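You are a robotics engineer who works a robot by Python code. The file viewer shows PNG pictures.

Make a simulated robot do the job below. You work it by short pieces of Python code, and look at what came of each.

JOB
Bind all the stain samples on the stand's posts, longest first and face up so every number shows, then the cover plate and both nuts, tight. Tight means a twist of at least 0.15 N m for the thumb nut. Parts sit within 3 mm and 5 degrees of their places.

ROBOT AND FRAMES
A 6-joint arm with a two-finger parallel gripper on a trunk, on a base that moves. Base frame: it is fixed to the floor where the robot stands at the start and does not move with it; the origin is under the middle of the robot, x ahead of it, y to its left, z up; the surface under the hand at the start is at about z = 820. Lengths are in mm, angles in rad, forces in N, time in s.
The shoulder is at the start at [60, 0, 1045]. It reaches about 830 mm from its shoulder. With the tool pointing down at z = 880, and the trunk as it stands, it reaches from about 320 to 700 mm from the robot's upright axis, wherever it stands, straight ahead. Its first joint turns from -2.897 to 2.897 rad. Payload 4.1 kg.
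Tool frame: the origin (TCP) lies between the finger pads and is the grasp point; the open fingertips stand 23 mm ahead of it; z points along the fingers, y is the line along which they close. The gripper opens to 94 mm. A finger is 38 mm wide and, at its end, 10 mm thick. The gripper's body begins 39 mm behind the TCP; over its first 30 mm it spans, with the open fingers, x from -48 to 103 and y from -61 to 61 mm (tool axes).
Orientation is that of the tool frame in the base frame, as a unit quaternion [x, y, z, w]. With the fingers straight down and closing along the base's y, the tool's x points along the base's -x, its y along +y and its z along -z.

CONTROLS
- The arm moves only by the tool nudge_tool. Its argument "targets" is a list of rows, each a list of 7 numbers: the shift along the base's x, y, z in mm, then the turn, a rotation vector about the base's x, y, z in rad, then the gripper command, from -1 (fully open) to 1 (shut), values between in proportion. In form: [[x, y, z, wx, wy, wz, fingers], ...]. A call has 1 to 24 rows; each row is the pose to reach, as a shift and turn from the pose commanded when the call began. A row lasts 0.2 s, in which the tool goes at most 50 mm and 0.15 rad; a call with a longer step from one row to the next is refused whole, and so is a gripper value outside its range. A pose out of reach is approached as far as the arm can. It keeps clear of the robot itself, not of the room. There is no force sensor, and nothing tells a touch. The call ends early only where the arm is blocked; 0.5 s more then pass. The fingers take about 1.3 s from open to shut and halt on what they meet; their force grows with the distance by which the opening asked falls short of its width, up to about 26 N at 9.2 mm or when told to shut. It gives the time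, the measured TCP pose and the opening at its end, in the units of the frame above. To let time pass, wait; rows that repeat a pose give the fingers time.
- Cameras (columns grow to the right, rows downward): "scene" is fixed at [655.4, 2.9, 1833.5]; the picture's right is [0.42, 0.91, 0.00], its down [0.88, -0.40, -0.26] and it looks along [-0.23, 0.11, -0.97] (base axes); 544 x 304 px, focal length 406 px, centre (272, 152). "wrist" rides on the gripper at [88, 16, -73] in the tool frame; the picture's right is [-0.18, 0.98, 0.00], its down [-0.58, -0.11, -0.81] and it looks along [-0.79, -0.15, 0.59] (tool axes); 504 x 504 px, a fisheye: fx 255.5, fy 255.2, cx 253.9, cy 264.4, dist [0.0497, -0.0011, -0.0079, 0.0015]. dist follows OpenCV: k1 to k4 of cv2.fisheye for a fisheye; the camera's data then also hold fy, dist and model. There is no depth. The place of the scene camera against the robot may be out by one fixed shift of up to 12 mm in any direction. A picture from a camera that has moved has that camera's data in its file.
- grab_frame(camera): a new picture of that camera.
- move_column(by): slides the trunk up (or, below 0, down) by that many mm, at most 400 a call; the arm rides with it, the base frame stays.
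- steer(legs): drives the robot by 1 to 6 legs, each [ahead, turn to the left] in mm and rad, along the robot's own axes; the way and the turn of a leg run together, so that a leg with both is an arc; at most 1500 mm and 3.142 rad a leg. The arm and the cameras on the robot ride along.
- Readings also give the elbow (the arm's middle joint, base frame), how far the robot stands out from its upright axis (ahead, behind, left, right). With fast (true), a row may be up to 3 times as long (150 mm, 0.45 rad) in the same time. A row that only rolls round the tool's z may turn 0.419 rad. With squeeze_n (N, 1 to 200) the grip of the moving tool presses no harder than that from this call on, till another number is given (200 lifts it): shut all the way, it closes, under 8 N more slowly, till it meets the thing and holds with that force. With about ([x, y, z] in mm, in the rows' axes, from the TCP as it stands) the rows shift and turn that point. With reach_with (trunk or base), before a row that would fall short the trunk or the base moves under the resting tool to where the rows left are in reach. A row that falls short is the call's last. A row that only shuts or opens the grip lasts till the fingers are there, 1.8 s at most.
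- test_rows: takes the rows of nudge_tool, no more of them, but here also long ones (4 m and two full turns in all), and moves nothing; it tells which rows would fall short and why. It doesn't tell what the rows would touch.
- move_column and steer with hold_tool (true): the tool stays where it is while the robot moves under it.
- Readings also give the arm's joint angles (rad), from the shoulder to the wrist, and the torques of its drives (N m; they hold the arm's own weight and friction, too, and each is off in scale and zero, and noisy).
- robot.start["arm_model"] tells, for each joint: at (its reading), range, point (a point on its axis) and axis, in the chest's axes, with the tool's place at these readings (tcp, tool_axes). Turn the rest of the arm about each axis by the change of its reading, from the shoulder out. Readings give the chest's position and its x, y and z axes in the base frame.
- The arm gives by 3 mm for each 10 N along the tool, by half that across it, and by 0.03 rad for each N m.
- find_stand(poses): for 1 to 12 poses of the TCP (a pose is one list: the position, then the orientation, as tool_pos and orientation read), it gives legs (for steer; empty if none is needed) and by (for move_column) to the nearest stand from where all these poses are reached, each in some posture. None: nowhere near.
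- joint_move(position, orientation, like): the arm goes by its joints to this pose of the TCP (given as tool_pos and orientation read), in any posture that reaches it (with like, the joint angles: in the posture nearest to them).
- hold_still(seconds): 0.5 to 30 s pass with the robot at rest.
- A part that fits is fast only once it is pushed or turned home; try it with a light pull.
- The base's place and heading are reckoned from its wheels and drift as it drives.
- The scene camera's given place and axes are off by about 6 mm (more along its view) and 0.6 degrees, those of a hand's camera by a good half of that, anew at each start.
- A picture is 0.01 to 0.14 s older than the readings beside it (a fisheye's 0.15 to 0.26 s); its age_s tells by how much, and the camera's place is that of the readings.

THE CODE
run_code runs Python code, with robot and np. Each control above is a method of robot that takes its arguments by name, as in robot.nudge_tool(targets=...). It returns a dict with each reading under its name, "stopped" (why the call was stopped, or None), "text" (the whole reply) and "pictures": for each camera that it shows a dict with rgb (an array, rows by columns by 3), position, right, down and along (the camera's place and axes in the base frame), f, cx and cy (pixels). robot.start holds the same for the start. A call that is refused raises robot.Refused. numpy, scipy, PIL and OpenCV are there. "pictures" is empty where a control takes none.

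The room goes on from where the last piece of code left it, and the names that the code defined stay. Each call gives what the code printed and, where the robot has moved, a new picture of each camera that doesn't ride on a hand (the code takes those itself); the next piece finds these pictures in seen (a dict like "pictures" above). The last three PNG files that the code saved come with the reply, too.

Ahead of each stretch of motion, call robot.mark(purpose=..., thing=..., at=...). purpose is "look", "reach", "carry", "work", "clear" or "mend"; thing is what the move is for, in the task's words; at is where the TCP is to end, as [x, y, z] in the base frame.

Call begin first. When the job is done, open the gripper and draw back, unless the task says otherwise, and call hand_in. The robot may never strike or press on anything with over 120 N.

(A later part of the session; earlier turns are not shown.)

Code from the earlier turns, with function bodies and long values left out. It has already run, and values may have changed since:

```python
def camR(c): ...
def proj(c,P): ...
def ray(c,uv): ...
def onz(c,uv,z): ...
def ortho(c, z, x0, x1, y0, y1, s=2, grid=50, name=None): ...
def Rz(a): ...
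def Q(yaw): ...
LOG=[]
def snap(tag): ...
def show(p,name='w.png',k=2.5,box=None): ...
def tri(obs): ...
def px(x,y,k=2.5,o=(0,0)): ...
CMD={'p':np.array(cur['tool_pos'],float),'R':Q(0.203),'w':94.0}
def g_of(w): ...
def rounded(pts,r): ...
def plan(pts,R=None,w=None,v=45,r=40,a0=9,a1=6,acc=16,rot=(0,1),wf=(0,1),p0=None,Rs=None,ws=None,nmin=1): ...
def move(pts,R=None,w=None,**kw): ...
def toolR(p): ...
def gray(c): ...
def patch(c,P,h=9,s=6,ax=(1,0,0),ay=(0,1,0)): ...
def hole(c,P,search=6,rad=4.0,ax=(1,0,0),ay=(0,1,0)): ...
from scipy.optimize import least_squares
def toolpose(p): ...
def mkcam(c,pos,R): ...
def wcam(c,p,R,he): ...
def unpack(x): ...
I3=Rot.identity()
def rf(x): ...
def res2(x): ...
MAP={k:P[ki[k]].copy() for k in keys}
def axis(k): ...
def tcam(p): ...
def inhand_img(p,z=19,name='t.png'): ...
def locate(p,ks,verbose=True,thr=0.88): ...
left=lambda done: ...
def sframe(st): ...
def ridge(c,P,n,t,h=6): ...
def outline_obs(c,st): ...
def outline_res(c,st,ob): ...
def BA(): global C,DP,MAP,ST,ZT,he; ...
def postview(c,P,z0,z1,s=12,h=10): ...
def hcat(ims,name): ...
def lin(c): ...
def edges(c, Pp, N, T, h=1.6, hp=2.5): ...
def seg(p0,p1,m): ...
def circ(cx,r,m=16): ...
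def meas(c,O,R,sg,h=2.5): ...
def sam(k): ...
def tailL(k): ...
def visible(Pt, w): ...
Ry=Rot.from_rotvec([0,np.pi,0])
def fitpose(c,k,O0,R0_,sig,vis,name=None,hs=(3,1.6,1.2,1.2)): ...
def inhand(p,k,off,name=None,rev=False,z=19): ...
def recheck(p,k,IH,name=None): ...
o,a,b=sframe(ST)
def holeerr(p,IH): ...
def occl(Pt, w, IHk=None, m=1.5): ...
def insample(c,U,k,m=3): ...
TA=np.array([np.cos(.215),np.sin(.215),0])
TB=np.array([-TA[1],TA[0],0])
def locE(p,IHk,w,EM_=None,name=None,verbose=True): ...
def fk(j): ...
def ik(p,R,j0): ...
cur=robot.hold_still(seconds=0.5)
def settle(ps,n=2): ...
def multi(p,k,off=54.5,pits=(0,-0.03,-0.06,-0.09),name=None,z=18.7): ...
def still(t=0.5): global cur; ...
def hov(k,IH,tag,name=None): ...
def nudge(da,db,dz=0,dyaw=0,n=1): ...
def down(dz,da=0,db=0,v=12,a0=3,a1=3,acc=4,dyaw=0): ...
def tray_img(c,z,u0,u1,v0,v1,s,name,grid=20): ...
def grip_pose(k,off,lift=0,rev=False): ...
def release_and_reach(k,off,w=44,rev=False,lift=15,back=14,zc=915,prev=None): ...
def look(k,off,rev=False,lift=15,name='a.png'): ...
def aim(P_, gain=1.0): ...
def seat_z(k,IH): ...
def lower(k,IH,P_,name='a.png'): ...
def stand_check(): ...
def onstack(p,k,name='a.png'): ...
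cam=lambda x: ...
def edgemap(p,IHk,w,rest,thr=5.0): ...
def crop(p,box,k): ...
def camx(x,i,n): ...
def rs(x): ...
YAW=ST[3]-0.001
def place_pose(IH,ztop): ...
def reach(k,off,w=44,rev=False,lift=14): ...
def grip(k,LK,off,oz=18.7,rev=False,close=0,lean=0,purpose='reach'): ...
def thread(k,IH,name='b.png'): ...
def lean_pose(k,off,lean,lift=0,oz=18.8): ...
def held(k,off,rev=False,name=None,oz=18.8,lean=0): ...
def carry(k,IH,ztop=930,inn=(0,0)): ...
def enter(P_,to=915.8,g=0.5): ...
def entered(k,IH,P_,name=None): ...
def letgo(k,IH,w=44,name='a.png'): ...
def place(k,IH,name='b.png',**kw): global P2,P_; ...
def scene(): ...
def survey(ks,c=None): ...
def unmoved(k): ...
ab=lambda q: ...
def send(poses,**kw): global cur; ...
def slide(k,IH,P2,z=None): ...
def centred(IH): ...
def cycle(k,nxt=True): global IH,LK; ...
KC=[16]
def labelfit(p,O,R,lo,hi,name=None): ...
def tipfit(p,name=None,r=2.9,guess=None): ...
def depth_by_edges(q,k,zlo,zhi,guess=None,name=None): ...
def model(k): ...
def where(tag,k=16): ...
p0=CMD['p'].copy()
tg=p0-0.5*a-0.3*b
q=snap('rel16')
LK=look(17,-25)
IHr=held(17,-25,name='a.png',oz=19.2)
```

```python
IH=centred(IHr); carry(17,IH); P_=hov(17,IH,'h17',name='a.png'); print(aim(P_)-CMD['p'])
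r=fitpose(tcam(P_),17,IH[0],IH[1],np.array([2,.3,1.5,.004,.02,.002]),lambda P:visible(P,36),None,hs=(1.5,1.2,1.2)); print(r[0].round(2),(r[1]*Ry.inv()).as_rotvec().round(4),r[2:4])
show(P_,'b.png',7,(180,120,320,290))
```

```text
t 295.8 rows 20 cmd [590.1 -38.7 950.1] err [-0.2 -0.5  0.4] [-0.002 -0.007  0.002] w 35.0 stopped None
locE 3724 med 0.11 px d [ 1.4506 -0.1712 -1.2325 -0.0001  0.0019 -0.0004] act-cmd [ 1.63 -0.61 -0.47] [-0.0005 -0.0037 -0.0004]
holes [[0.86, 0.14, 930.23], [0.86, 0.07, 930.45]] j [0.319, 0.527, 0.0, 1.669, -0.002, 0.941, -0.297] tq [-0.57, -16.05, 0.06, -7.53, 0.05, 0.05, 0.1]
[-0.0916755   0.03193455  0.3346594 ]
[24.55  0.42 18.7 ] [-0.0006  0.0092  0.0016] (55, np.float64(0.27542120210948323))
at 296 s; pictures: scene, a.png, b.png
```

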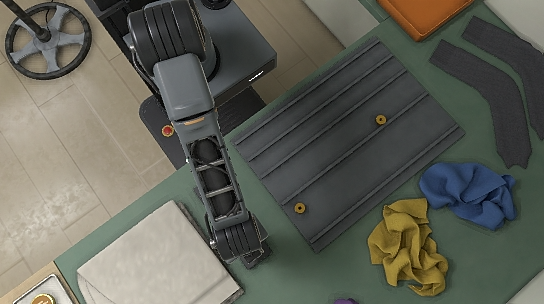

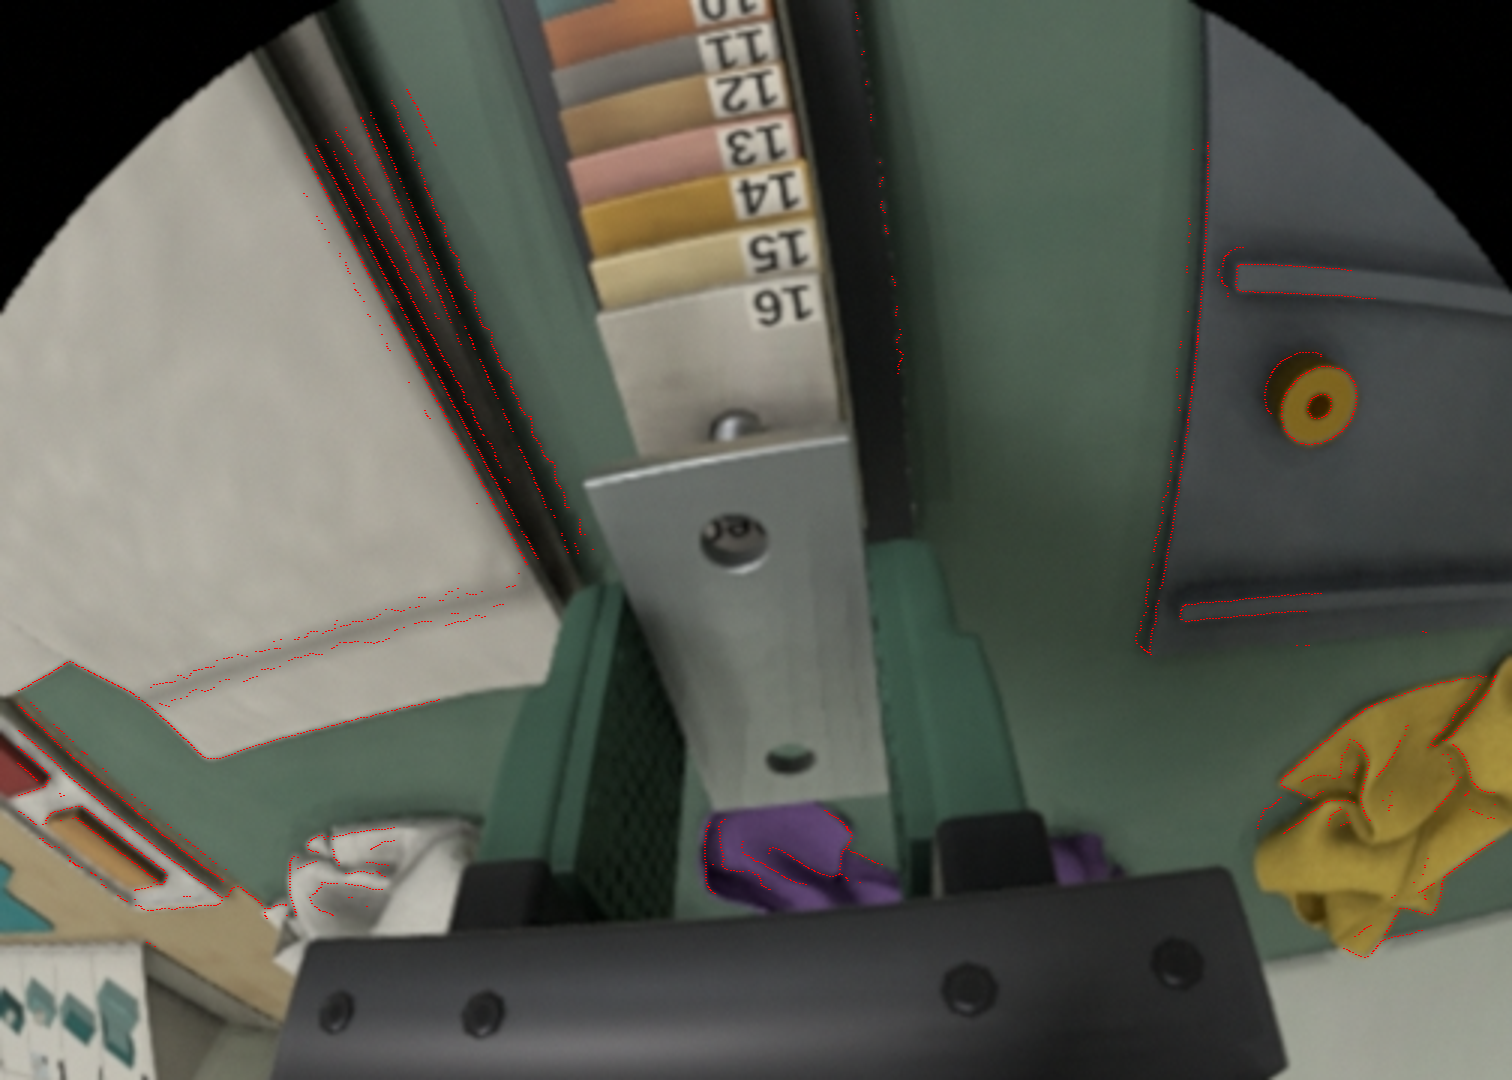

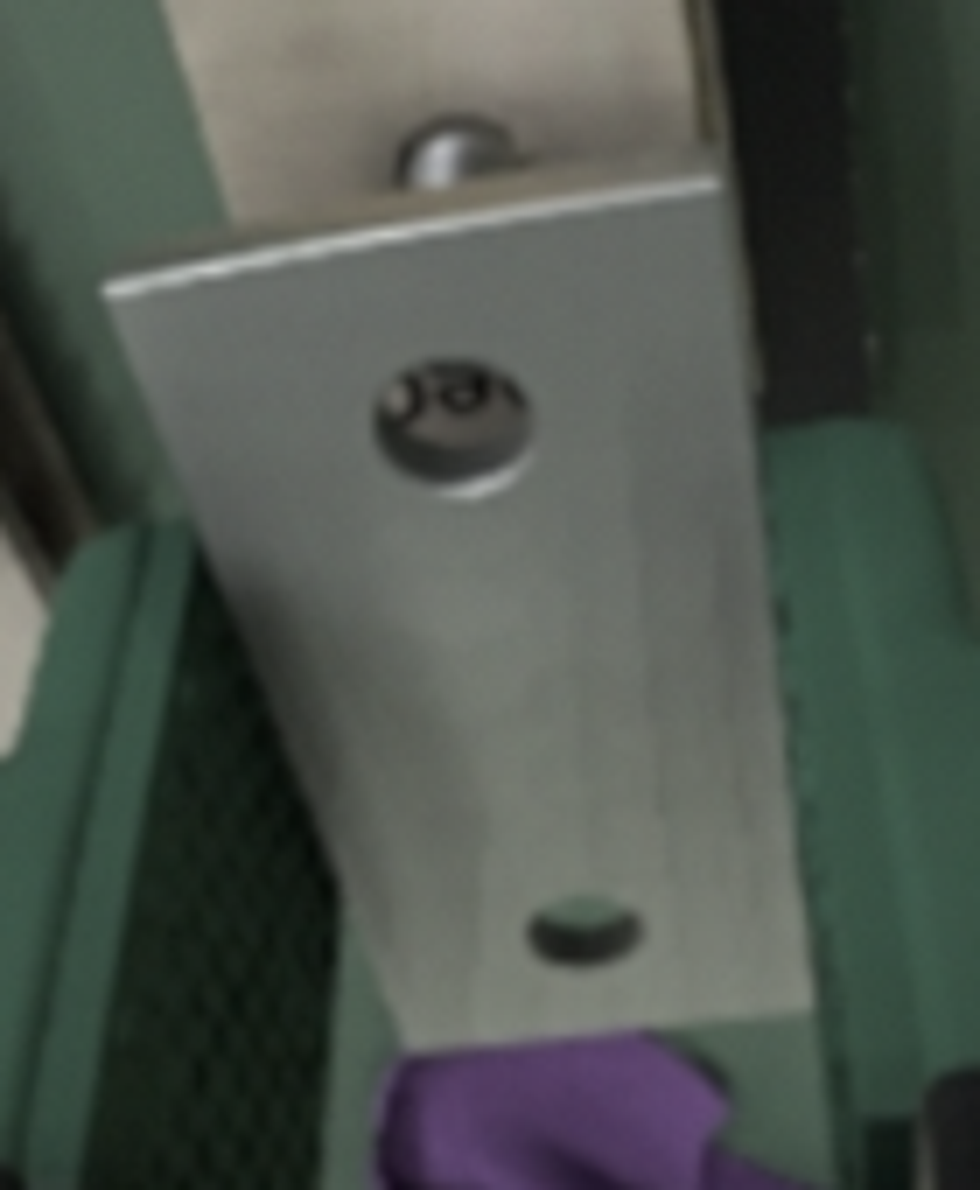

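```python
free,P2=entered(17,IH,P_,name='b.png')
```

```text
corr -0.47 -0.03 dz 10.5
t 297.9 rows 6 cmd [589.7 -38.9 939.5] err [ 0.2  0.3 -0.5] [-0.002 -0.007  0.002] w 35.0 stopped None
locE 3460 med 0.24 px d [ 0.5204 -0.3586 -1.0011 -0.0004  0.0048  0.0001] act-cmd [ 0.98 -0.51 -1.58] [-0.0021 -0.001  -0.0002]
holes [[-0.3, 0.3, 918.65], [-0.3, 0.24, 918.72]] j [0.319, 0.545, 0.0, 1.684, -0.002, 0.909, -0.297] tq [-0.79, -16.17, 0.41, -7.56, 0.09, 0.01, 0.08]
torque change [-0.22 -0.12  0.35 -0.03  0.04 -0.04 -0.02] free True
at 298 s; pictures: scene, b.png
```

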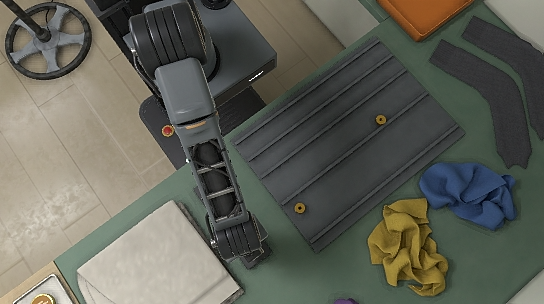

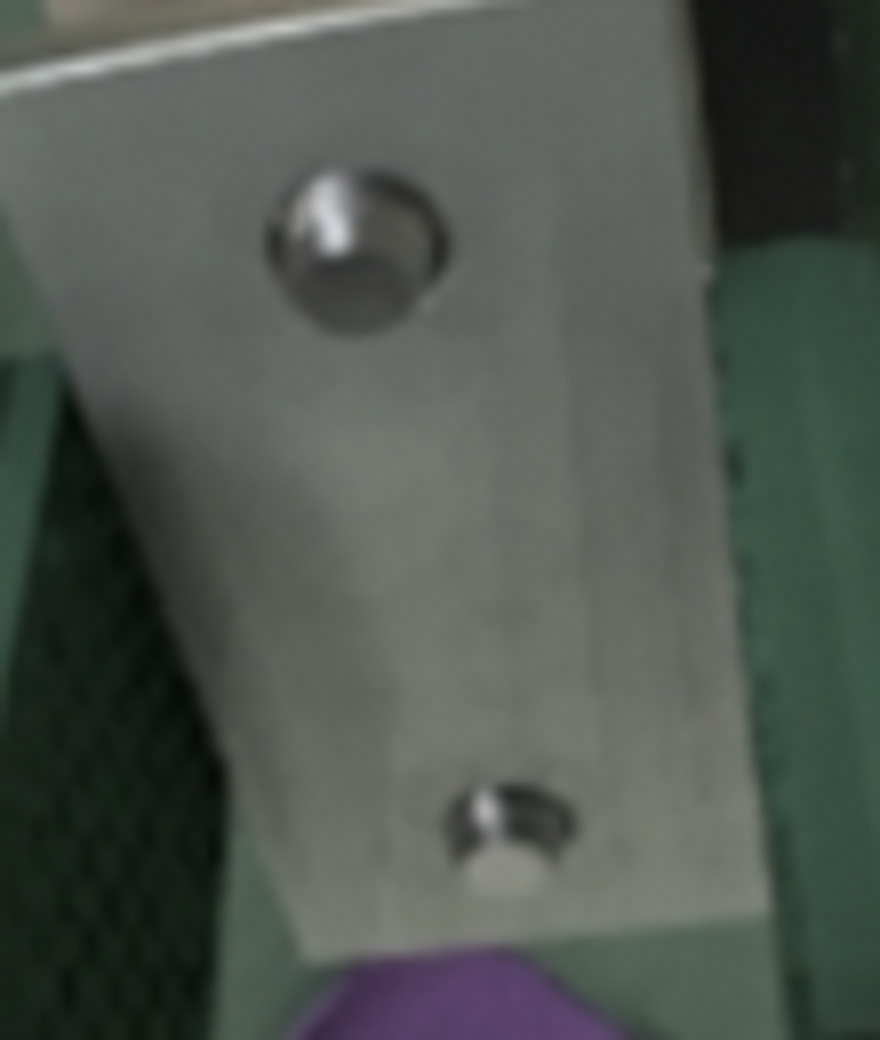

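```python
p0=CMD['p'].copy(); p0[2]=0
pts=[(0,-.1,937),(0,-.15,933),(-.1,-.15,929),(-.2,-.15,926.3),(-.1,-.15,924.8),(.15,-.15,923.8),(.4,-.15,923),(.5,-.15,922.2),(.2,-.15,921.2)]
robot.mark(purpose='carry',thing='cover plate',at=(p0+0.2*a-.15*b+[0,0,921.2]).tolist())
send([(p0+da*a+db*b+[0,0,z],CMD['R'],0) for da,db,z in pts])
q=where('low17',17); show(q,'b.png',8,(205,150,300,300))
```

```text
t 300.3 rows 9 cmd [589.9 -39.  921.2] err [-0.1 -1.   6.9] [ 0.    -0.009  0.002] w 35.0 stopped None
low17 hole-post [[-0.88, -0.63], [-0.88, -0.71]] locE [[0.29, -0.7, 906.0], [0.29, -0.77, 906.06]] act-cmd [ 1.52 -1.27  4.11] [-0.39, -10.85, 0.26, -4.59, 0.01, -0.23, 0.05]
at 301 s; pictures: scene, b.png
```

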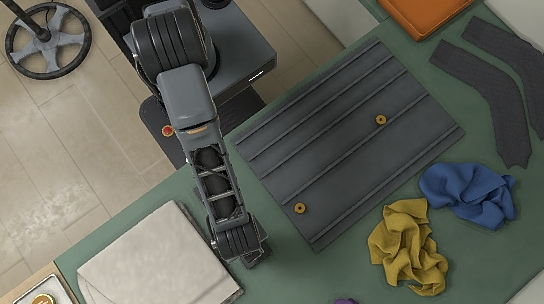

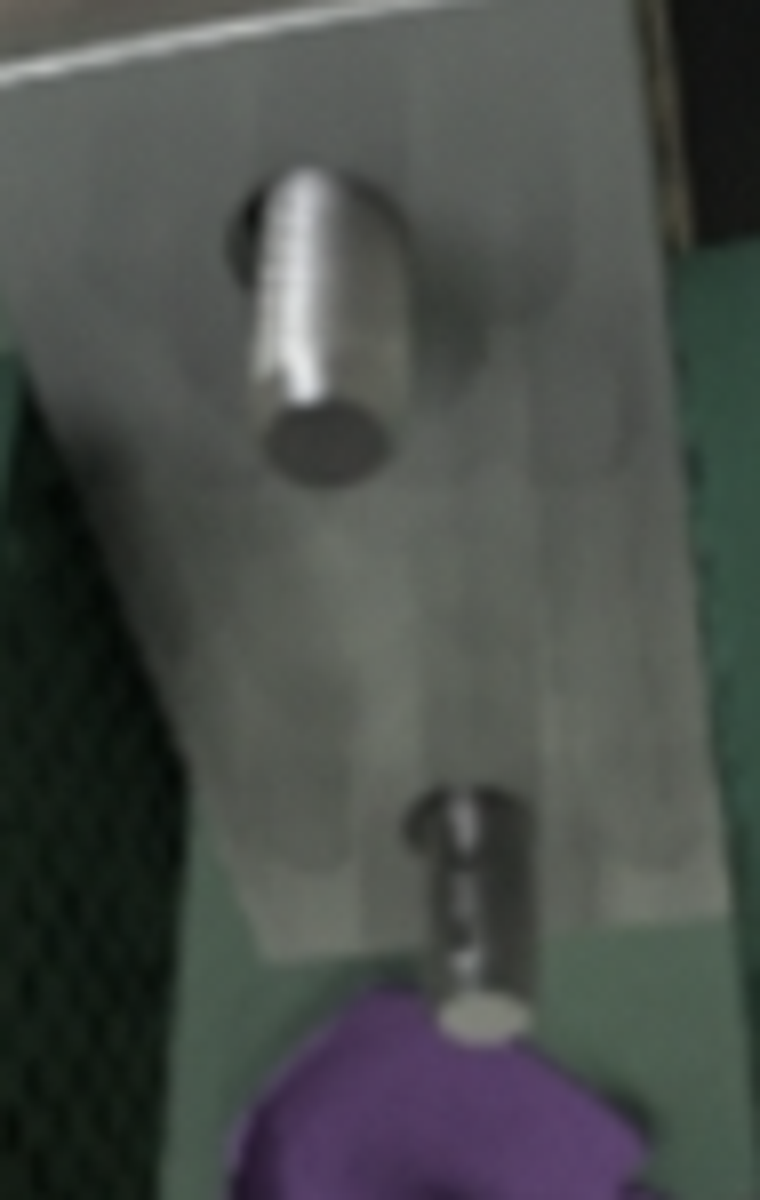

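```python
p0=CMD['p'].copy(); p0[2]=0
pts=[(0,0,923.8),(-.1,.1,925.4),(-.2,.35,925.4),(-.2,.6,925.0),(-.2,.85,924.6),(-.2,1.1,924.2),(-.2,1.3,923.7),(-.2,1.1,923.0)]
robot.mark(purpose='mend',thing='cover plate',at=(p0-0.2*a+1.1*b+[0,0,923]).tolist())
send([(p0+da*a+db*b+[0,0,z],CMD['R'],0) for da,db,z in pts])
q=where('low17b',17); show(q,'b.png',8,(205,150,300,300))
```

```text
t 302.8 rows 8 cmd [589.5 -37.9 923. ] err [0.4 0.3 0. ] [-0.002 -0.007  0.002] w 35.0 stopped None
low17b hole-post [[-1.02, 0.69], [-1.02, 0.59]] locE [[-0.06, 0.61, 902.9], [-0.06, 0.55, 902.83]] act-cmd [ 1.38 -1.07 -0.85] [-0.76, -16.1, 0.49, -7.16, 0.11, 0.1, 0.1]
at 303 s; pictures: scene, b.png
```

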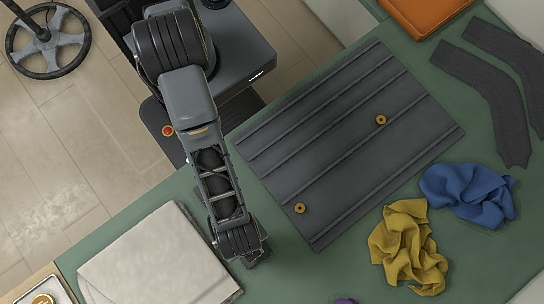

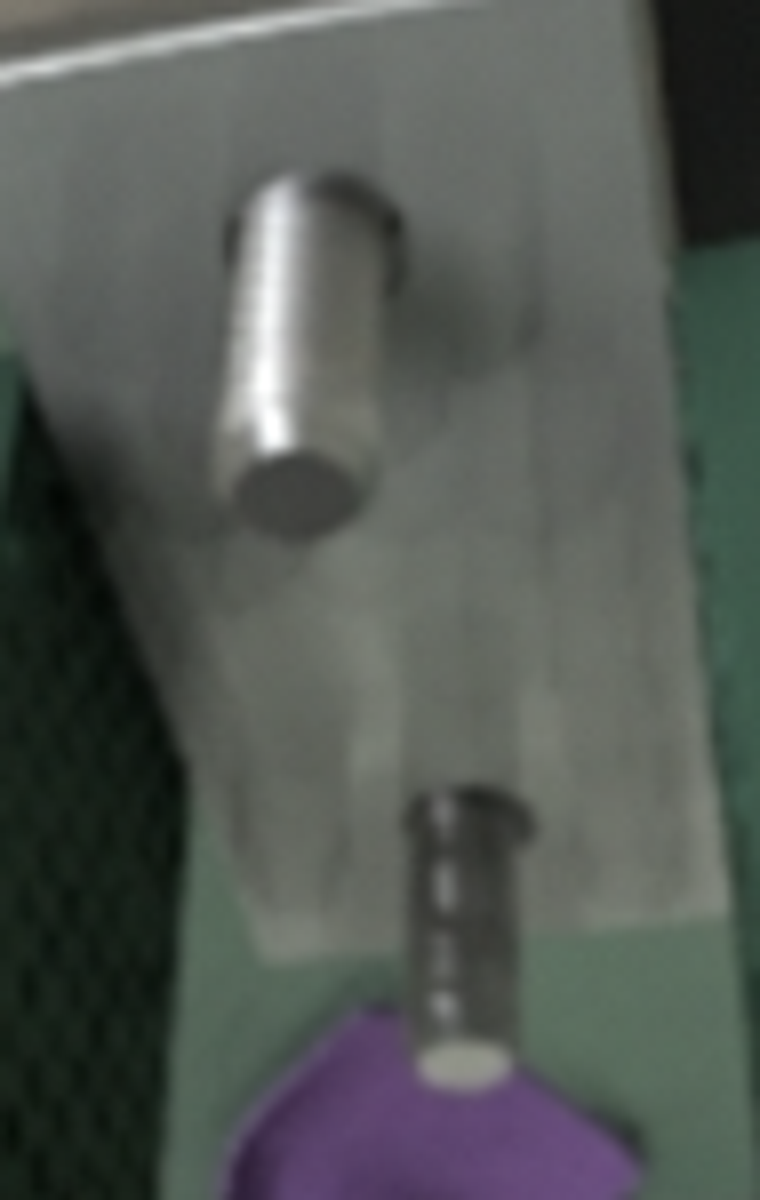

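```python
p0=CMD['p'].copy(); tg=p0-0.5*b; tg[2]=920.6
robot.mark(purpose='carry',thing='cover plate',at=tg.tolist())
send([(p0+(tg-p0)*f,CMD['R'],0) for f in(.6,1)])
print(cur['joint torques'])
robot.mark(purpose='clear',thing='cover plate',at=tg.tolist())
send([(tg,CMD['R'],44)]); still(); q=snap('rel17'); locE(q,None,44)
depth_by_edges(q,17,16,26)
tips,dn,x,n=tipfit(q); print('tips world',(q['pa']+q['Ra'].apply(tips)).round(2))
r=fitpose(tcam(q),17,IH[0],IH[1],np.array([2,2,2,.01,.02,.01]),lambda P:visible(P,44),'a.png',hs=(1.5,1.2,1.2)); print(r[0].round(2),(q['Ra']*r[1]*Rz(-YAW)).as_rotvec().round(4),r[2:4],q['pa']+q['Ra'].apply(r[0]))
show(q,'b.png',8,(205,140,300,305))
print(survey(['nA','nB']))
```

```text
t 304.0 rows 2 cmd [589.6 -38.4 920.6] err [ 0.  -1.4  2.8] [-0.002 -0.009  0.002] w 35.0 stopped None
[-1.48, -14.66, 0.44, -5.39, 0.07, 0.45, 0.13]
t 304.8 rows 1 cmd [589.6 -38.4 920.6] err [ 1.2 -2.3 -0.2] [0.003 0.001 0.002] w 43.8 stopped None
locE 2768 med 0.52 px d [ 0.171  -0.092  -0.4175 -0.0032  0.0063 -0.    ] act-cmd [ 1.04 -1.42 -0.36] [ 0.0003  0.0072 -0.0001]
rel17 [23.1   0.03 -1.68] [('end', np.float64(900.68), 115), ('end2', np.float64(900.68), 85), ('lab1', np.float64(896.18), 28), ('lab2', np.float64(899.43), 10), ('tag', np.float64(898.43), 13)]
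tips world [[567.93 -43.99 922.1 ]
 [617.07 -34.8  922.1 ]]
[24.28  0.48 17.89] [-0.013   0.0083 -0.0101] (76, np.float64(0.34091433532001536)) [566.52202603 -43.79524407 902.53893635]
{'nA': [([0.1, 0.1], 0.97)], 'nB': [([-0.0, -0.1], 0.98)]}
at 305 s; pictures: scene, a.png, b.png
```

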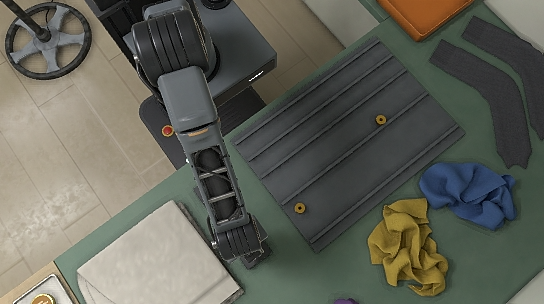

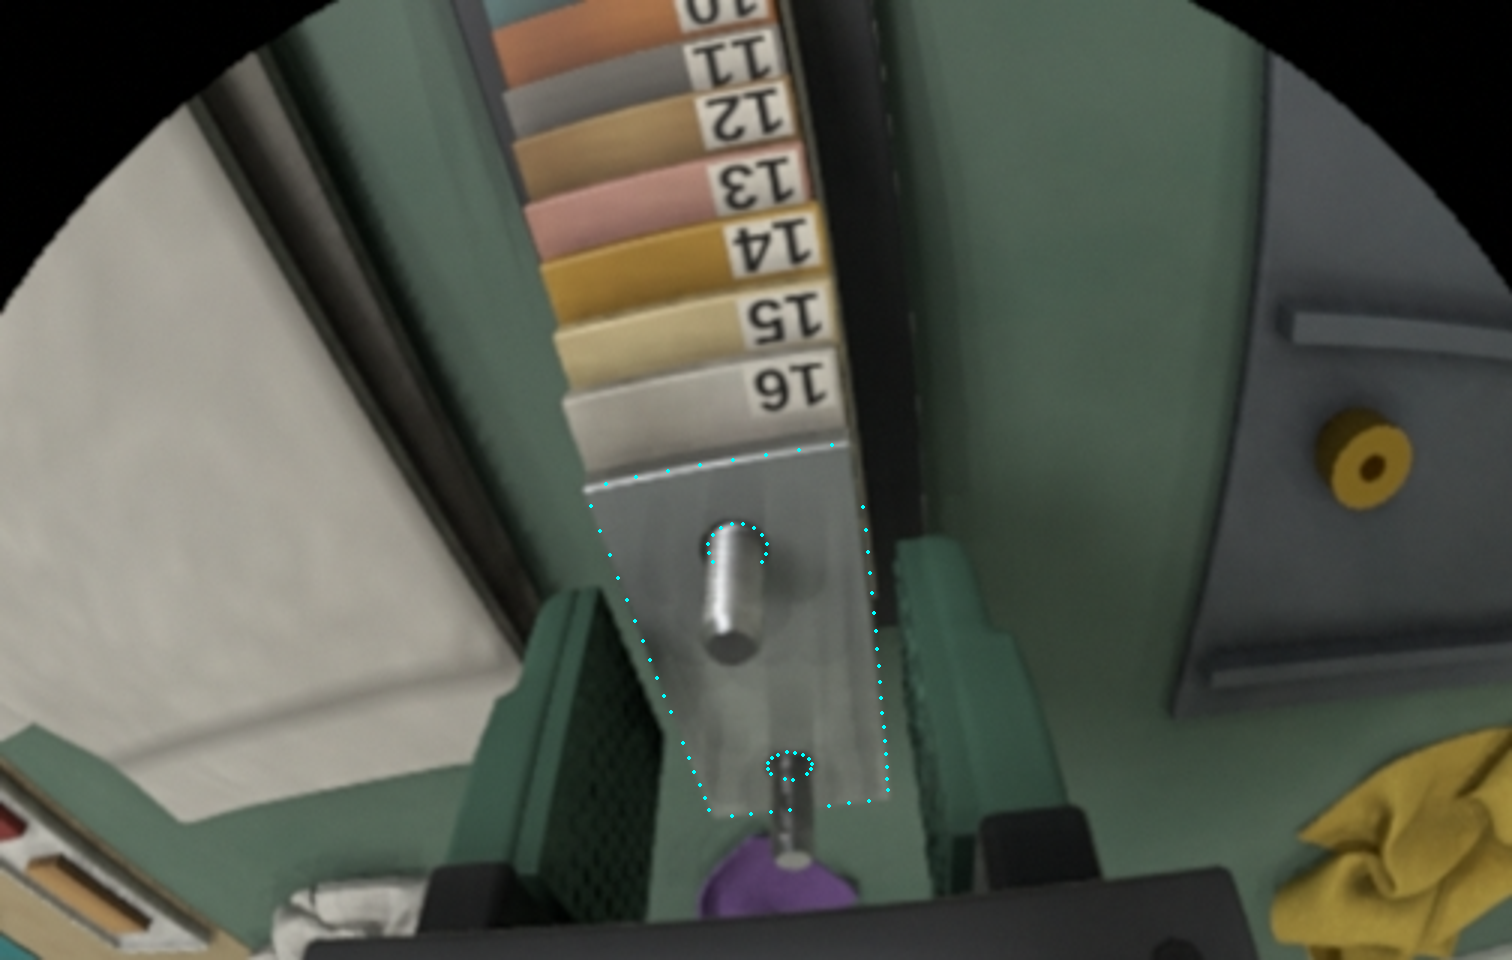

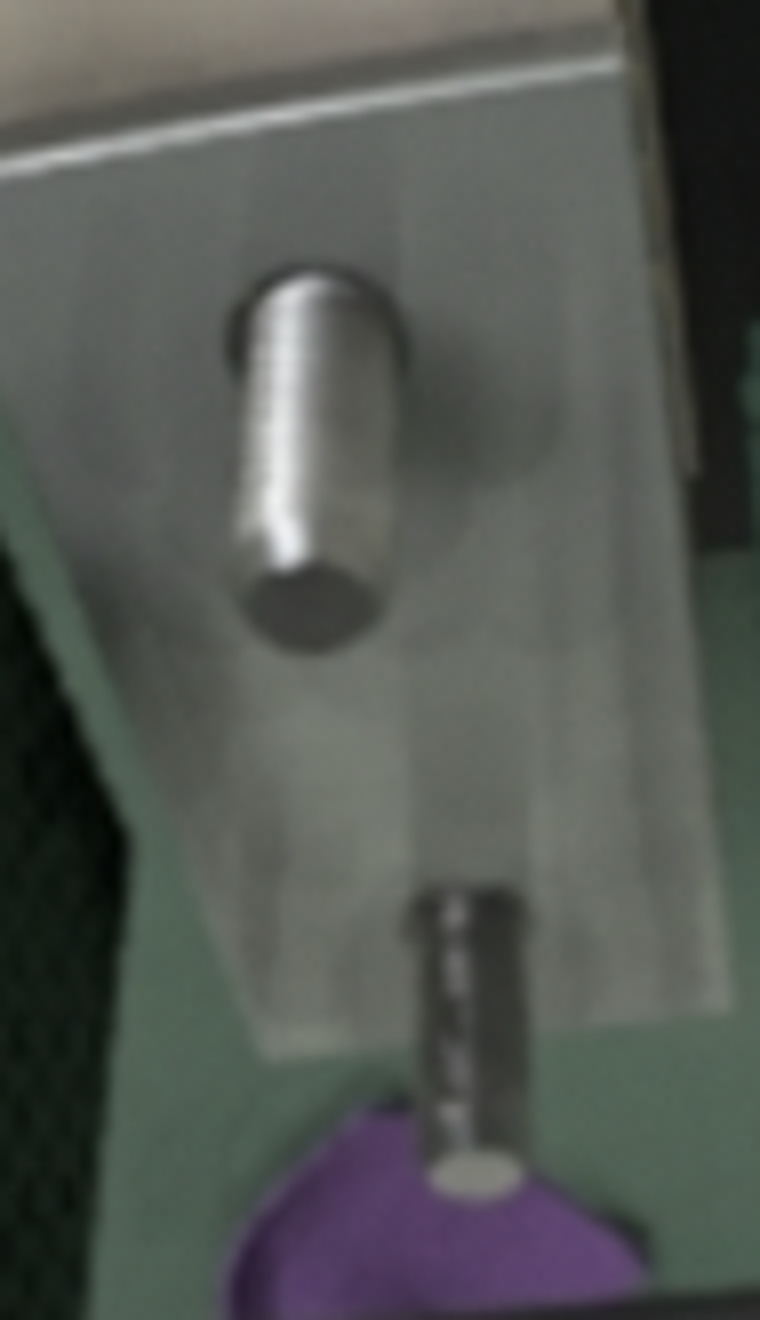

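```python
REL17=q
am=robot.start['arm_model']; print(am)
def circfit(c,O,r,R=None,m=48,hp=(4,2.5,2,2),vis=None,free_r=True):
    # circle in plane through O (normal R z); returns centre and radius
    R=I3 if R is None else R; Pp,N,T=circ(0,1,m); N=R.apply(N); T=R.apply(T); O=np.array(O,float); ex,ey=R.apply([1,0,0]),R.apply([0,1,0])
    for h in hp:
        Pw=O+r*N; U,n,st=edges(c,Pw,N,T,0,h); g=st>3
        if vis is not None: g&=vis(Pw)
        s=least_squares(lambda x:np.r_[((proj(c,O+x[0]*ex+x[1]*ey+(r+x[2])*N[g])-U[g])*n[g]).sum(1),x[2]*(0.01 if free_r else 100)],np.zeros(3),loss='cauchy',f_scale=0.4)
        O=O+s.x[0]*ex+s.x[1]*ey; r+=s.x[2]
    return O,r,int(g.sum()),float(np.median(np.abs(s.fun)))
p1=[q for q in LOG if q['tag']=='pre17'][-1]; p2=[q for q in LOG if q['tag']=='grip17'][-1]
# use the cover (lying flat) as the reference plane in both pictures
for q,(O,R),uv in((p1,LK[:2],px(444,192,3)),(p2,IHr,px(388,220,3))):
    c=tcam(q); nz=R.apply([0,0,1]); d=ray(c,uv)
    for h in(7,9,11):
        Pn=c['position']+d*((O+nz*h-c['position'])@nz)/(d@nz)
        o1=circfit(c,Pn,4.3,R); o2=circfit(c,Pn,12.8,R)
        print(q['tag'],h,R.inv().apply(o1[0]-O).round(2),round(o1[1],2),R.inv().apply(o2[0]-O).round(2),round(o2[1],2),o2[2:])
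print(TA,TB,MAP[('nA',0)]@TA,MAP[('nB',0)]@TA)
show(p2,'a.png',9,(80,10,230,130))
```

```text
{'at': [-0.68242, 0.04555, 0.0, 1.84289, 0.0, 1.25315, 0.68225], 'range': [[-2.86234, 2.86234], [-1.46608, 2.05949], [0.0, 0.0], [0.03491, 2.56563], [-2.86234, 2.86234], [-2.00713, 2.00713], [-3.00197, 3.00197]], 'point': [[60.0, -0.1, -160.8], [60.0, -0.1, 0.1], [63.3, 2.6, 93.6], [99.1, 31.6, 310.3], [187.4, 103.4, 311.0], [356.3, 240.6, 239.5], [356.3, 240.6, 169.5]], 'axis': [[0.0, 0.0001, -1.0], [-0.6307, 0.7761, 0.0001], [0.0, 0.0, 0.0], [-0.6307, 0.7761, 0.0001], [0.7373, 0.5992, -0.3122], [-0.6307, 0.7761, 0.0001], [0.0, 0.0001, -1.0]], 'slides': [False, False, False, False, False, False, False], 'tcp': [356.3, 240.6, 62.5], 'tool_axes': [[-1.0, -0.0001, 0.0], [-0.0001, 1.0, 0.0001], [0.0, 0.0001, -1.0]]}
pre17 7 [-55.19 -24.69   7.  ] 4.28 [-55.19 -24.67   7.  ] 12.79 (48, 0.23593950125281127)
pre17 9 [-55.32 -23.87   9.  ] 4.19 [-55.33 -23.85   9.  ] 12.53 (48, 0.23188709024332887)
pre17 11 [-55.46 -23.05  11.  ] 4.11 [-55.46 -23.03  11.  ] 12.26 (48, 0.2319428934253436)
grip17 7 [-55.26 -25.32   7.  ] 4.36 [-55.28 -25.32   7.  ] 12.93 (48, 0.2974820802260637)
grip17 9 [-55.4  -24.34   9.  ] 4.26 [-55.41 -24.33   9.  ] 12.62 (48, 0.29840035450738545)
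grip17 11 [-55.53 -23.35  11.  ] 4.15 [-55.55 -23.35  11.  ] 12.31 (48, 0.30346858321802267)
[0.97697639 0.21334743 0.        ] [-0.21334743  0.97697639  0.        ] 530.5501559747636 581.9344905764455
at 305 s; pictures: a.png
```

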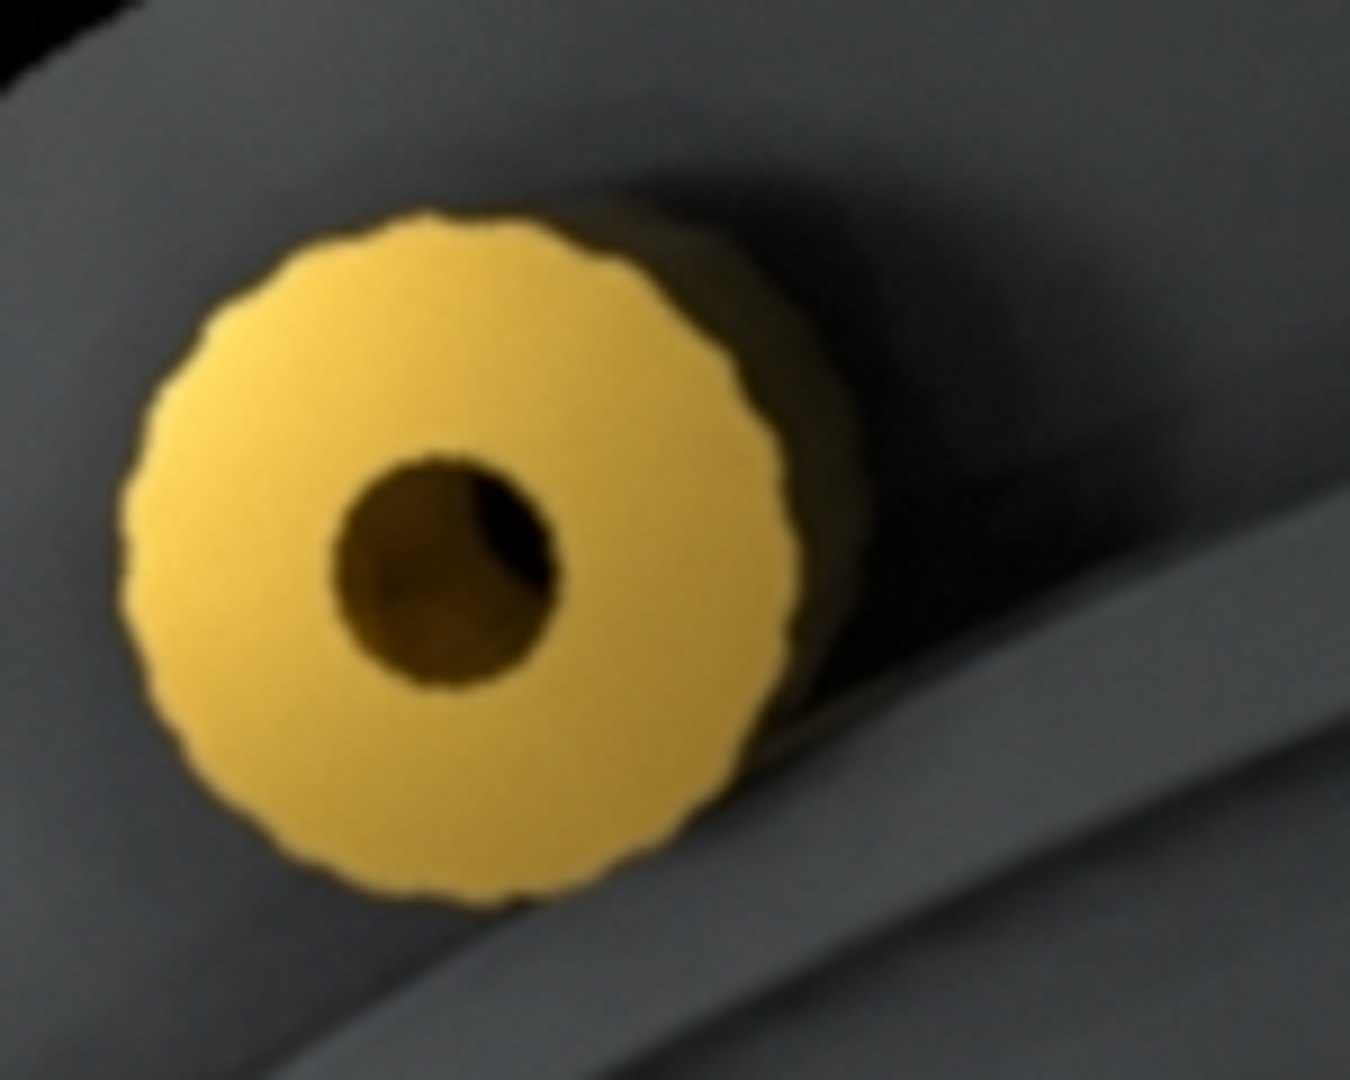

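```python
def reach_nut(key,yaw,z=873,w=36):
    p=CMD['p'].copy(); pg=np.r_[MAP[(key,0)][:2],z]-[0.8,0.0,0]; Rg=Q(yaw)
    robot.mark(purpose='reach',thing='thumb nut',at=pg.tolist())
    p1=p.copy(); p1[2]=980; p2=pg+[0,0,55]
    up=1-min(0.6,(955-p[2])/(np.linalg.norm(p2-p1)+980-p[2]+55))
    ps=plan([p1,p2,pg],Rg,w,r=[28,42],a0=10,a1=4,acc=15,v=48,rot=(1-up,.88),wf=(0.25,1))
    return ps
ps=reach_nut('nA',0.215); print([(np.round(p_,0).tolist(),w) for p_,R_,w in ps])
send(ps); still(); PA=snap('preA'); show(PA,'a.png',3,(0,0,504,340)); show(PA,'b.png',10,(200,150,310,260))
print(toolpose(PA)[0])
```

```text
[([590.0, -38.0, 930.0], 44), ([590.0, -38.0, 955.0], 44), ([582.0, -13.0, 977.0], 44), ([568.0, 31.0, 972.0], 44), ([554.0, 76.0, 967.0], 36), ([541.0, 121.0, 961.0], 36), ([527.0, 166.0, 956.0], 36), ([513.0, 211.0, 951.0], 36), ([500.0, 255.0, 945.0], 36), ([486.0, 300.0, 940.0], 36), ([472.0, 345.0, 935.0], 36), ([459.0, 388.0, 924.0], 36), ([454.0, 403.0, 896.0], 36), ([454.0, 404.0, 877.0], 36), ([454.0, 404.0, 873.0], 36)]
t 308.8 rows 15 cmd [454.1 403.9 873. ] err [ 0.  -2.3 -0.9] [-0.006 -0.003  0.003] w 35.7 stopped None
[454.7750908  401.77710049 872.35626348]
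at 309 s; pictures: scene, a.png, b.png
```

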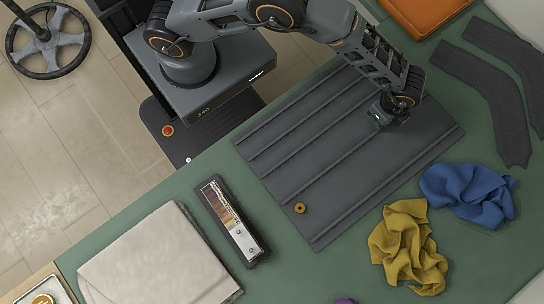

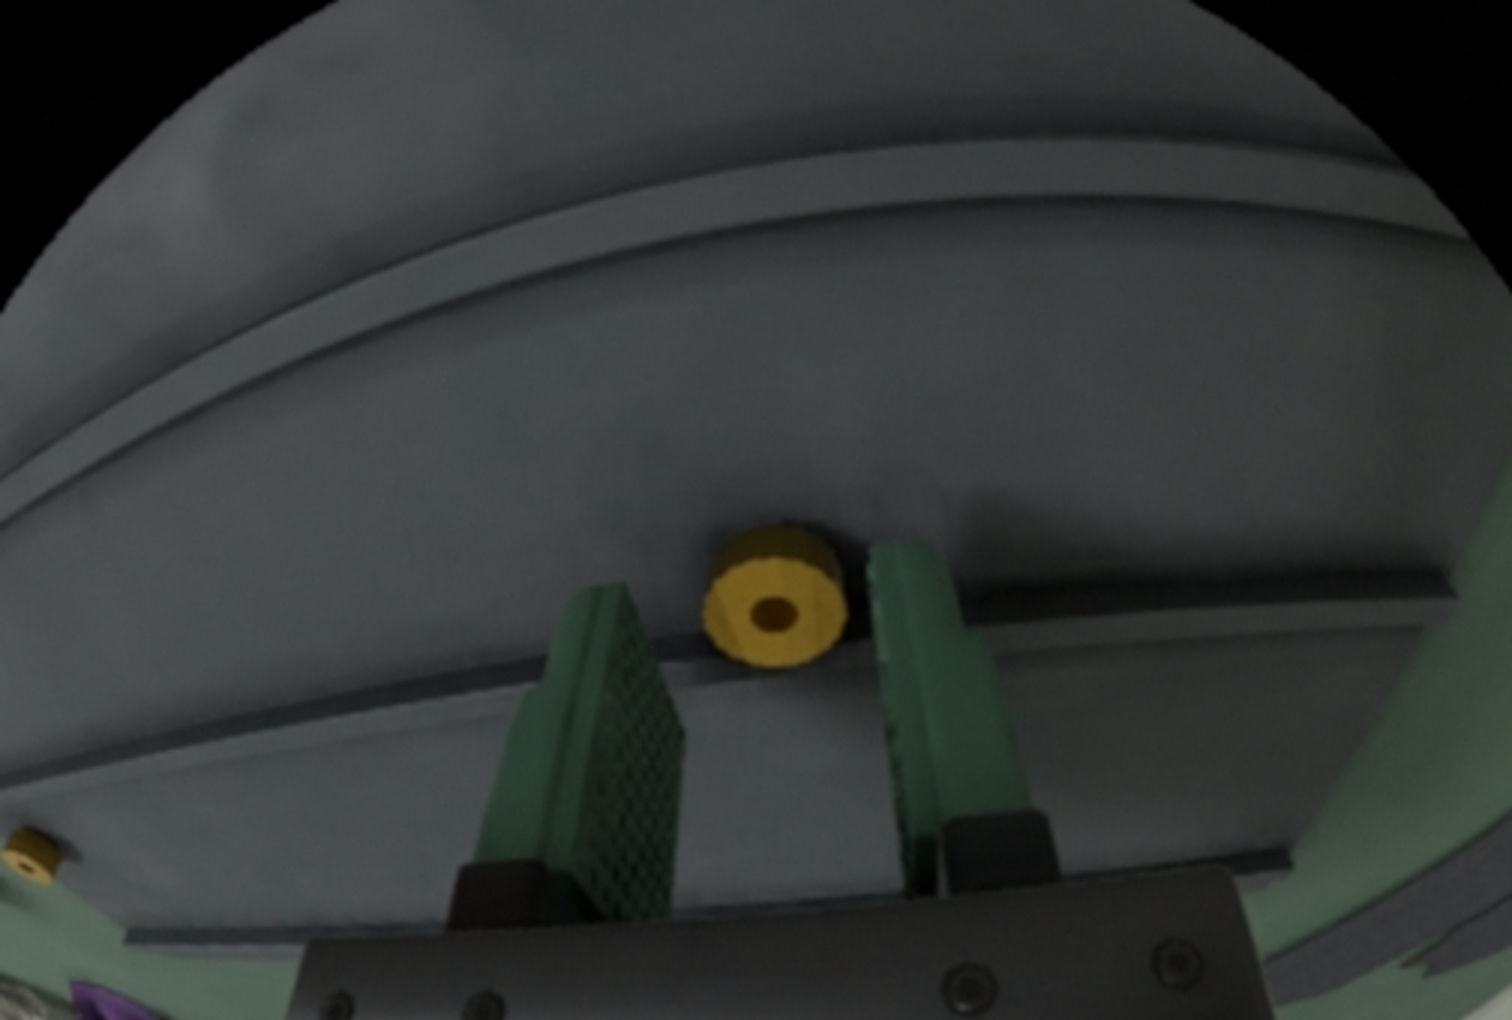

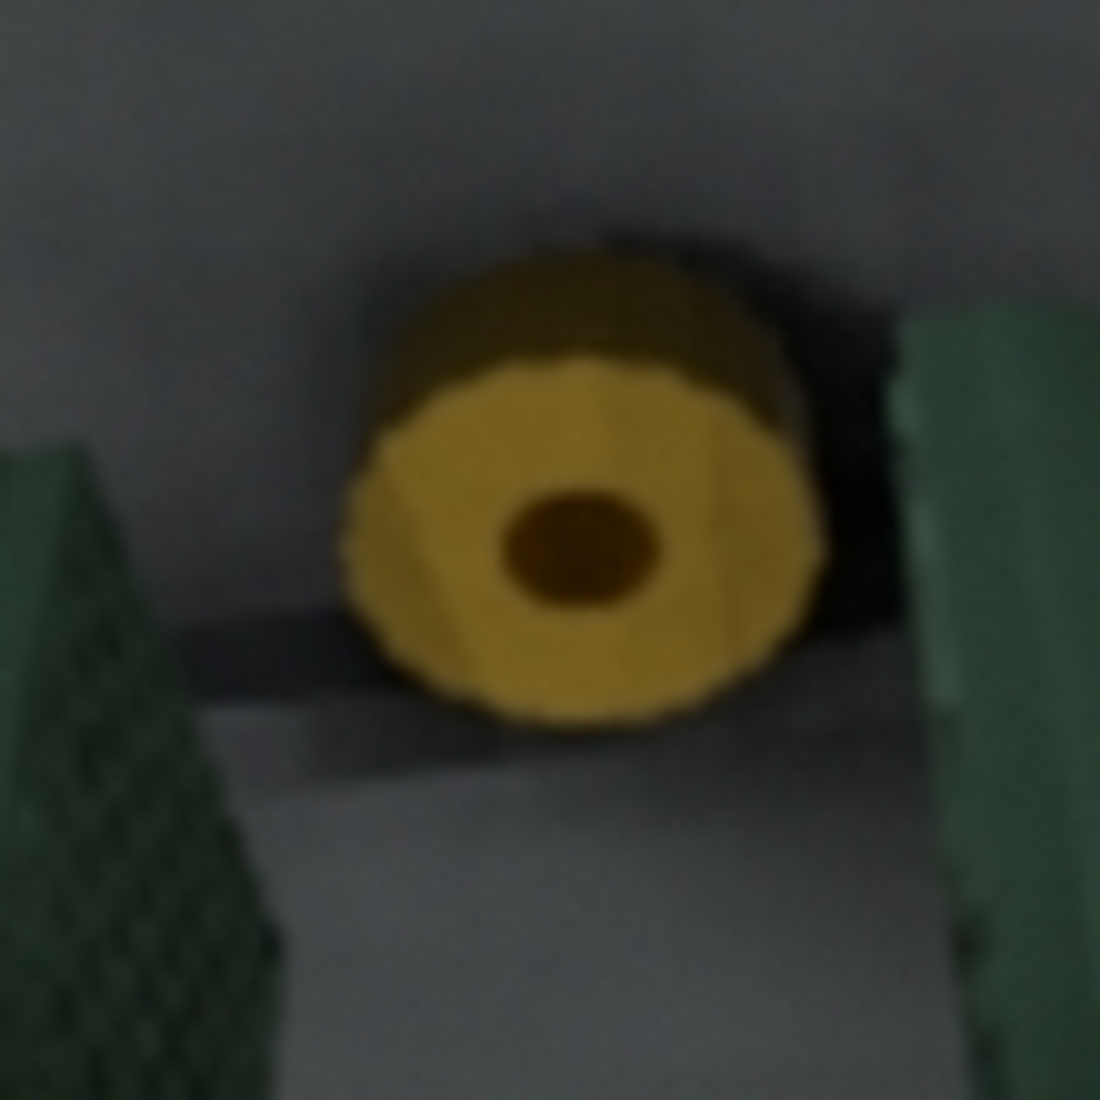

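```python
c=tcam(PA); pa,Ra=toolpose(PA); Rw=Ra.inv()*Rz(0.215)   # tray frame in tool
up=Rw.apply([0,0,1])
def nut_at(c,uv,zt,Rw):
    d=ray(c,uv); P=c['position']+d*(zt-c['position'][2])/d[2]
    return circfit(c,P,4.2,Rw),circfit(c,P,12.4,Rw)
def chroma(c):
    c2=dict(c); c2.pop('_lin',None); I=c['rgb'].astype(np.float32); y=np.clip((I[...,0]-I[...,2])*4+100,0,255); c2['rgb']=np.repeat(y[...,None],3,-1).astype(np.uint8); return c2
for zt in(29,31,32,33,35):
    o1,o2=nut_at(c,px(582,550,10,(200,150)),zt,Rw)
    # bottom arc
    Pp,N,T=circ(0,1,48); k_=N[:,0]<-0.6; N_,T_=Rw.apply(N[k_]),Rw.apply(T[k_]); best=[]
    for H in np.arange(10,18,.1):
        Pw=o2[0]-up*H+o2[1]*N_; U,n,st=edges(c,Pw,N_,T_,0,3); best.append((abs(np.median(((proj(c,Pw)-U)*n).sum(1)))+10*(np.median(st)<2),H))
    print(zt,o1[0].round(2),round(o1[1],2),o2[0].round(2),round(o2[1],2),'H',sorted(best)[:2],'world top',(pa+Ra.apply(o2[0])).round(2))
# rails
for u in(458,466,543,551):
    sg_=seg((u,230),(u,270),12); sg2=seg((u,335),(u,375),12)
    print(u,[np.round(np.median(meas(c,Ra.inv().apply(np.array([0,0,834.])-pa),Rw,s_,2.5)[:,0]),2) for s_ in(sg_,sg2)])
for q,(O,R) in((p1,LK[:2]),(p2,IHr)):
    c_=tcam(q); Rt=R*Rz(0.215-0.022); On=O+R.apply([-55.4,-23.9,4])
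    print([np.round(np.median(meas(c_,On,Rt,seg((u,20),(u,50),12),2.5)[:,0]),2) for u in(13,21)])
```

```text
29 [ 1.92  1.86 29.  ] 3.98 [ 1.81  1.93 29.  ] 12.16 H [(np.float64(0.2689638991535536), np.float64(13.999999999999986)), (np.float64(0.31503881973697884), np.float64(13.599999999999987))] world top [452.63 403.13 843.35]
31 [ 0.25  1.58 31.  ] 4.06 [ 0.15  1.65 31.  ] 12.4 H [(np.float64(0.26075159704827966), np.float64(10.0)), (np.float64(0.2926835700751093), np.float64(14.299999999999985))] world top [454.32 403.21 841.35]
32 [-0.58  1.44 32.  ] 4.1 [-0.69  1.51 32.  ] 12.52 H [(np.float64(0.16529753363041874), np.float64(10.0)), (np.float64(0.2594411208194757), np.float64(10.1))] world top [455.17 403.25 840.35]
33 [-1.42  1.3  33.  ] 4.14 [-1.52  1.38 33.  ] 12.64 H [(np.float64(0.0679132235728825), np.float64(10.0)), (np.float64(0.17007356289458214), np.float64(10.1))] world top [456.01 403.29 839.35]
35 [-3.08  1.02 35.  ] 4.21 [-3.19  1.1  35.  ] 12.88 H [(np.float64(0.020349505816718846), np.float64(10.1)), (np.float64(0.05541853945570574), np.float64(10.0))] world top [457.71 403.37 837.35]
458 [np.float64(458.91), np.float64(458.91)]
466 [np.float64(466.43), np.float64(466.6)]
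543 [np.float64(544.01), np.float64(544.32)]
551 [np.float64(551.52), np.float64(551.97)]
[np.float64(13.02), np.float64(20.71)]
[np.float64(12.82), np.float64(20.51)]
at 309 s; pictures: none, as the robot has not moved
```

```python
def grip_nut(q,O,oz,**kw):
    dp=np.array(O)-[0,0.22,oz]; fade=0.5*(np.array([0.6,-0.3,0.0])-(toolpose(q)[0]-CMD['p']))
    pg=CMD['p']+CMD['R'].apply(dp)-fade; Rg=CMD['R']; h=CMD['p'][2]-pg[2]
    robot.mark(purpose='reach',thing='thumb nut',at=pg.tolist())
    send([(pg+[0,0,h*f],Rg,CMD['w']) for f in(0.66,0.22,0)]+[(pg,Rg,0)],**kw)
grip_nut(PA,(-0.55,1.52,31.9),17.8); print(cur['joint torques'],cur['joint angles'])
still(); GA=snap('gripA'); show(GA,'b.png',10,(200,160,310,270))
c=tcam(GA); Rw=toolpose(GA)[1].inv()*Rz(0.215)
for zt in(16,17,18,19,20):
    d=ray(c,proj(c,np.array([0,0.2,17.8]))); P=c['position']+d*(zt-c['position'][2])/d[2]
    o1=circfit(c,P,4.1,Rw); o2=circfit(c,P,12.5,Rw); print(zt,o1[0].round(2),round(o1[1],2),o2[0].round(2),round(o2[1],2),o2[2:])
```

```text
t 310.8 rows 4 cmd [454.4 404.4 858.6] err [-1.5  0.7  0.5] [-0.008 -0.001  0.003] w 23.8 stopped None
[-0.65, -18.13, 0.46, -6.88, 0.04, -0.01, 0.06] [-0.644, 0.787, 0.0, 1.534, -0.003, 0.824, 0.634]
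16 [ 2.29  0.9  16.  ] 3.97 [ 2.19  0.84 16.  ] 11.99 (44, 0.1575675547385491)
17 [ 1.34  0.73 17.  ] 4.02 [ 1.24  0.67 17.  ] 12.12 (44, 0.161098911516947)
18 [ 0.39  0.56 18.  ] 4.06 [ 0.28  0.5  18.  ] 12.26 (44, 0.157844005177245)
19 [-0.57  0.39 19.  ] 4.11 [-0.67  0.33 19.  ] 12.4 (44, 0.1576625360801864)
20 [-1.52  0.22 20.  ] 4.16 [-1.62  0.16 20.  ] 12.53 (44, 0.15708210547886148)
at 311 s; pictures: scene, b.png
```

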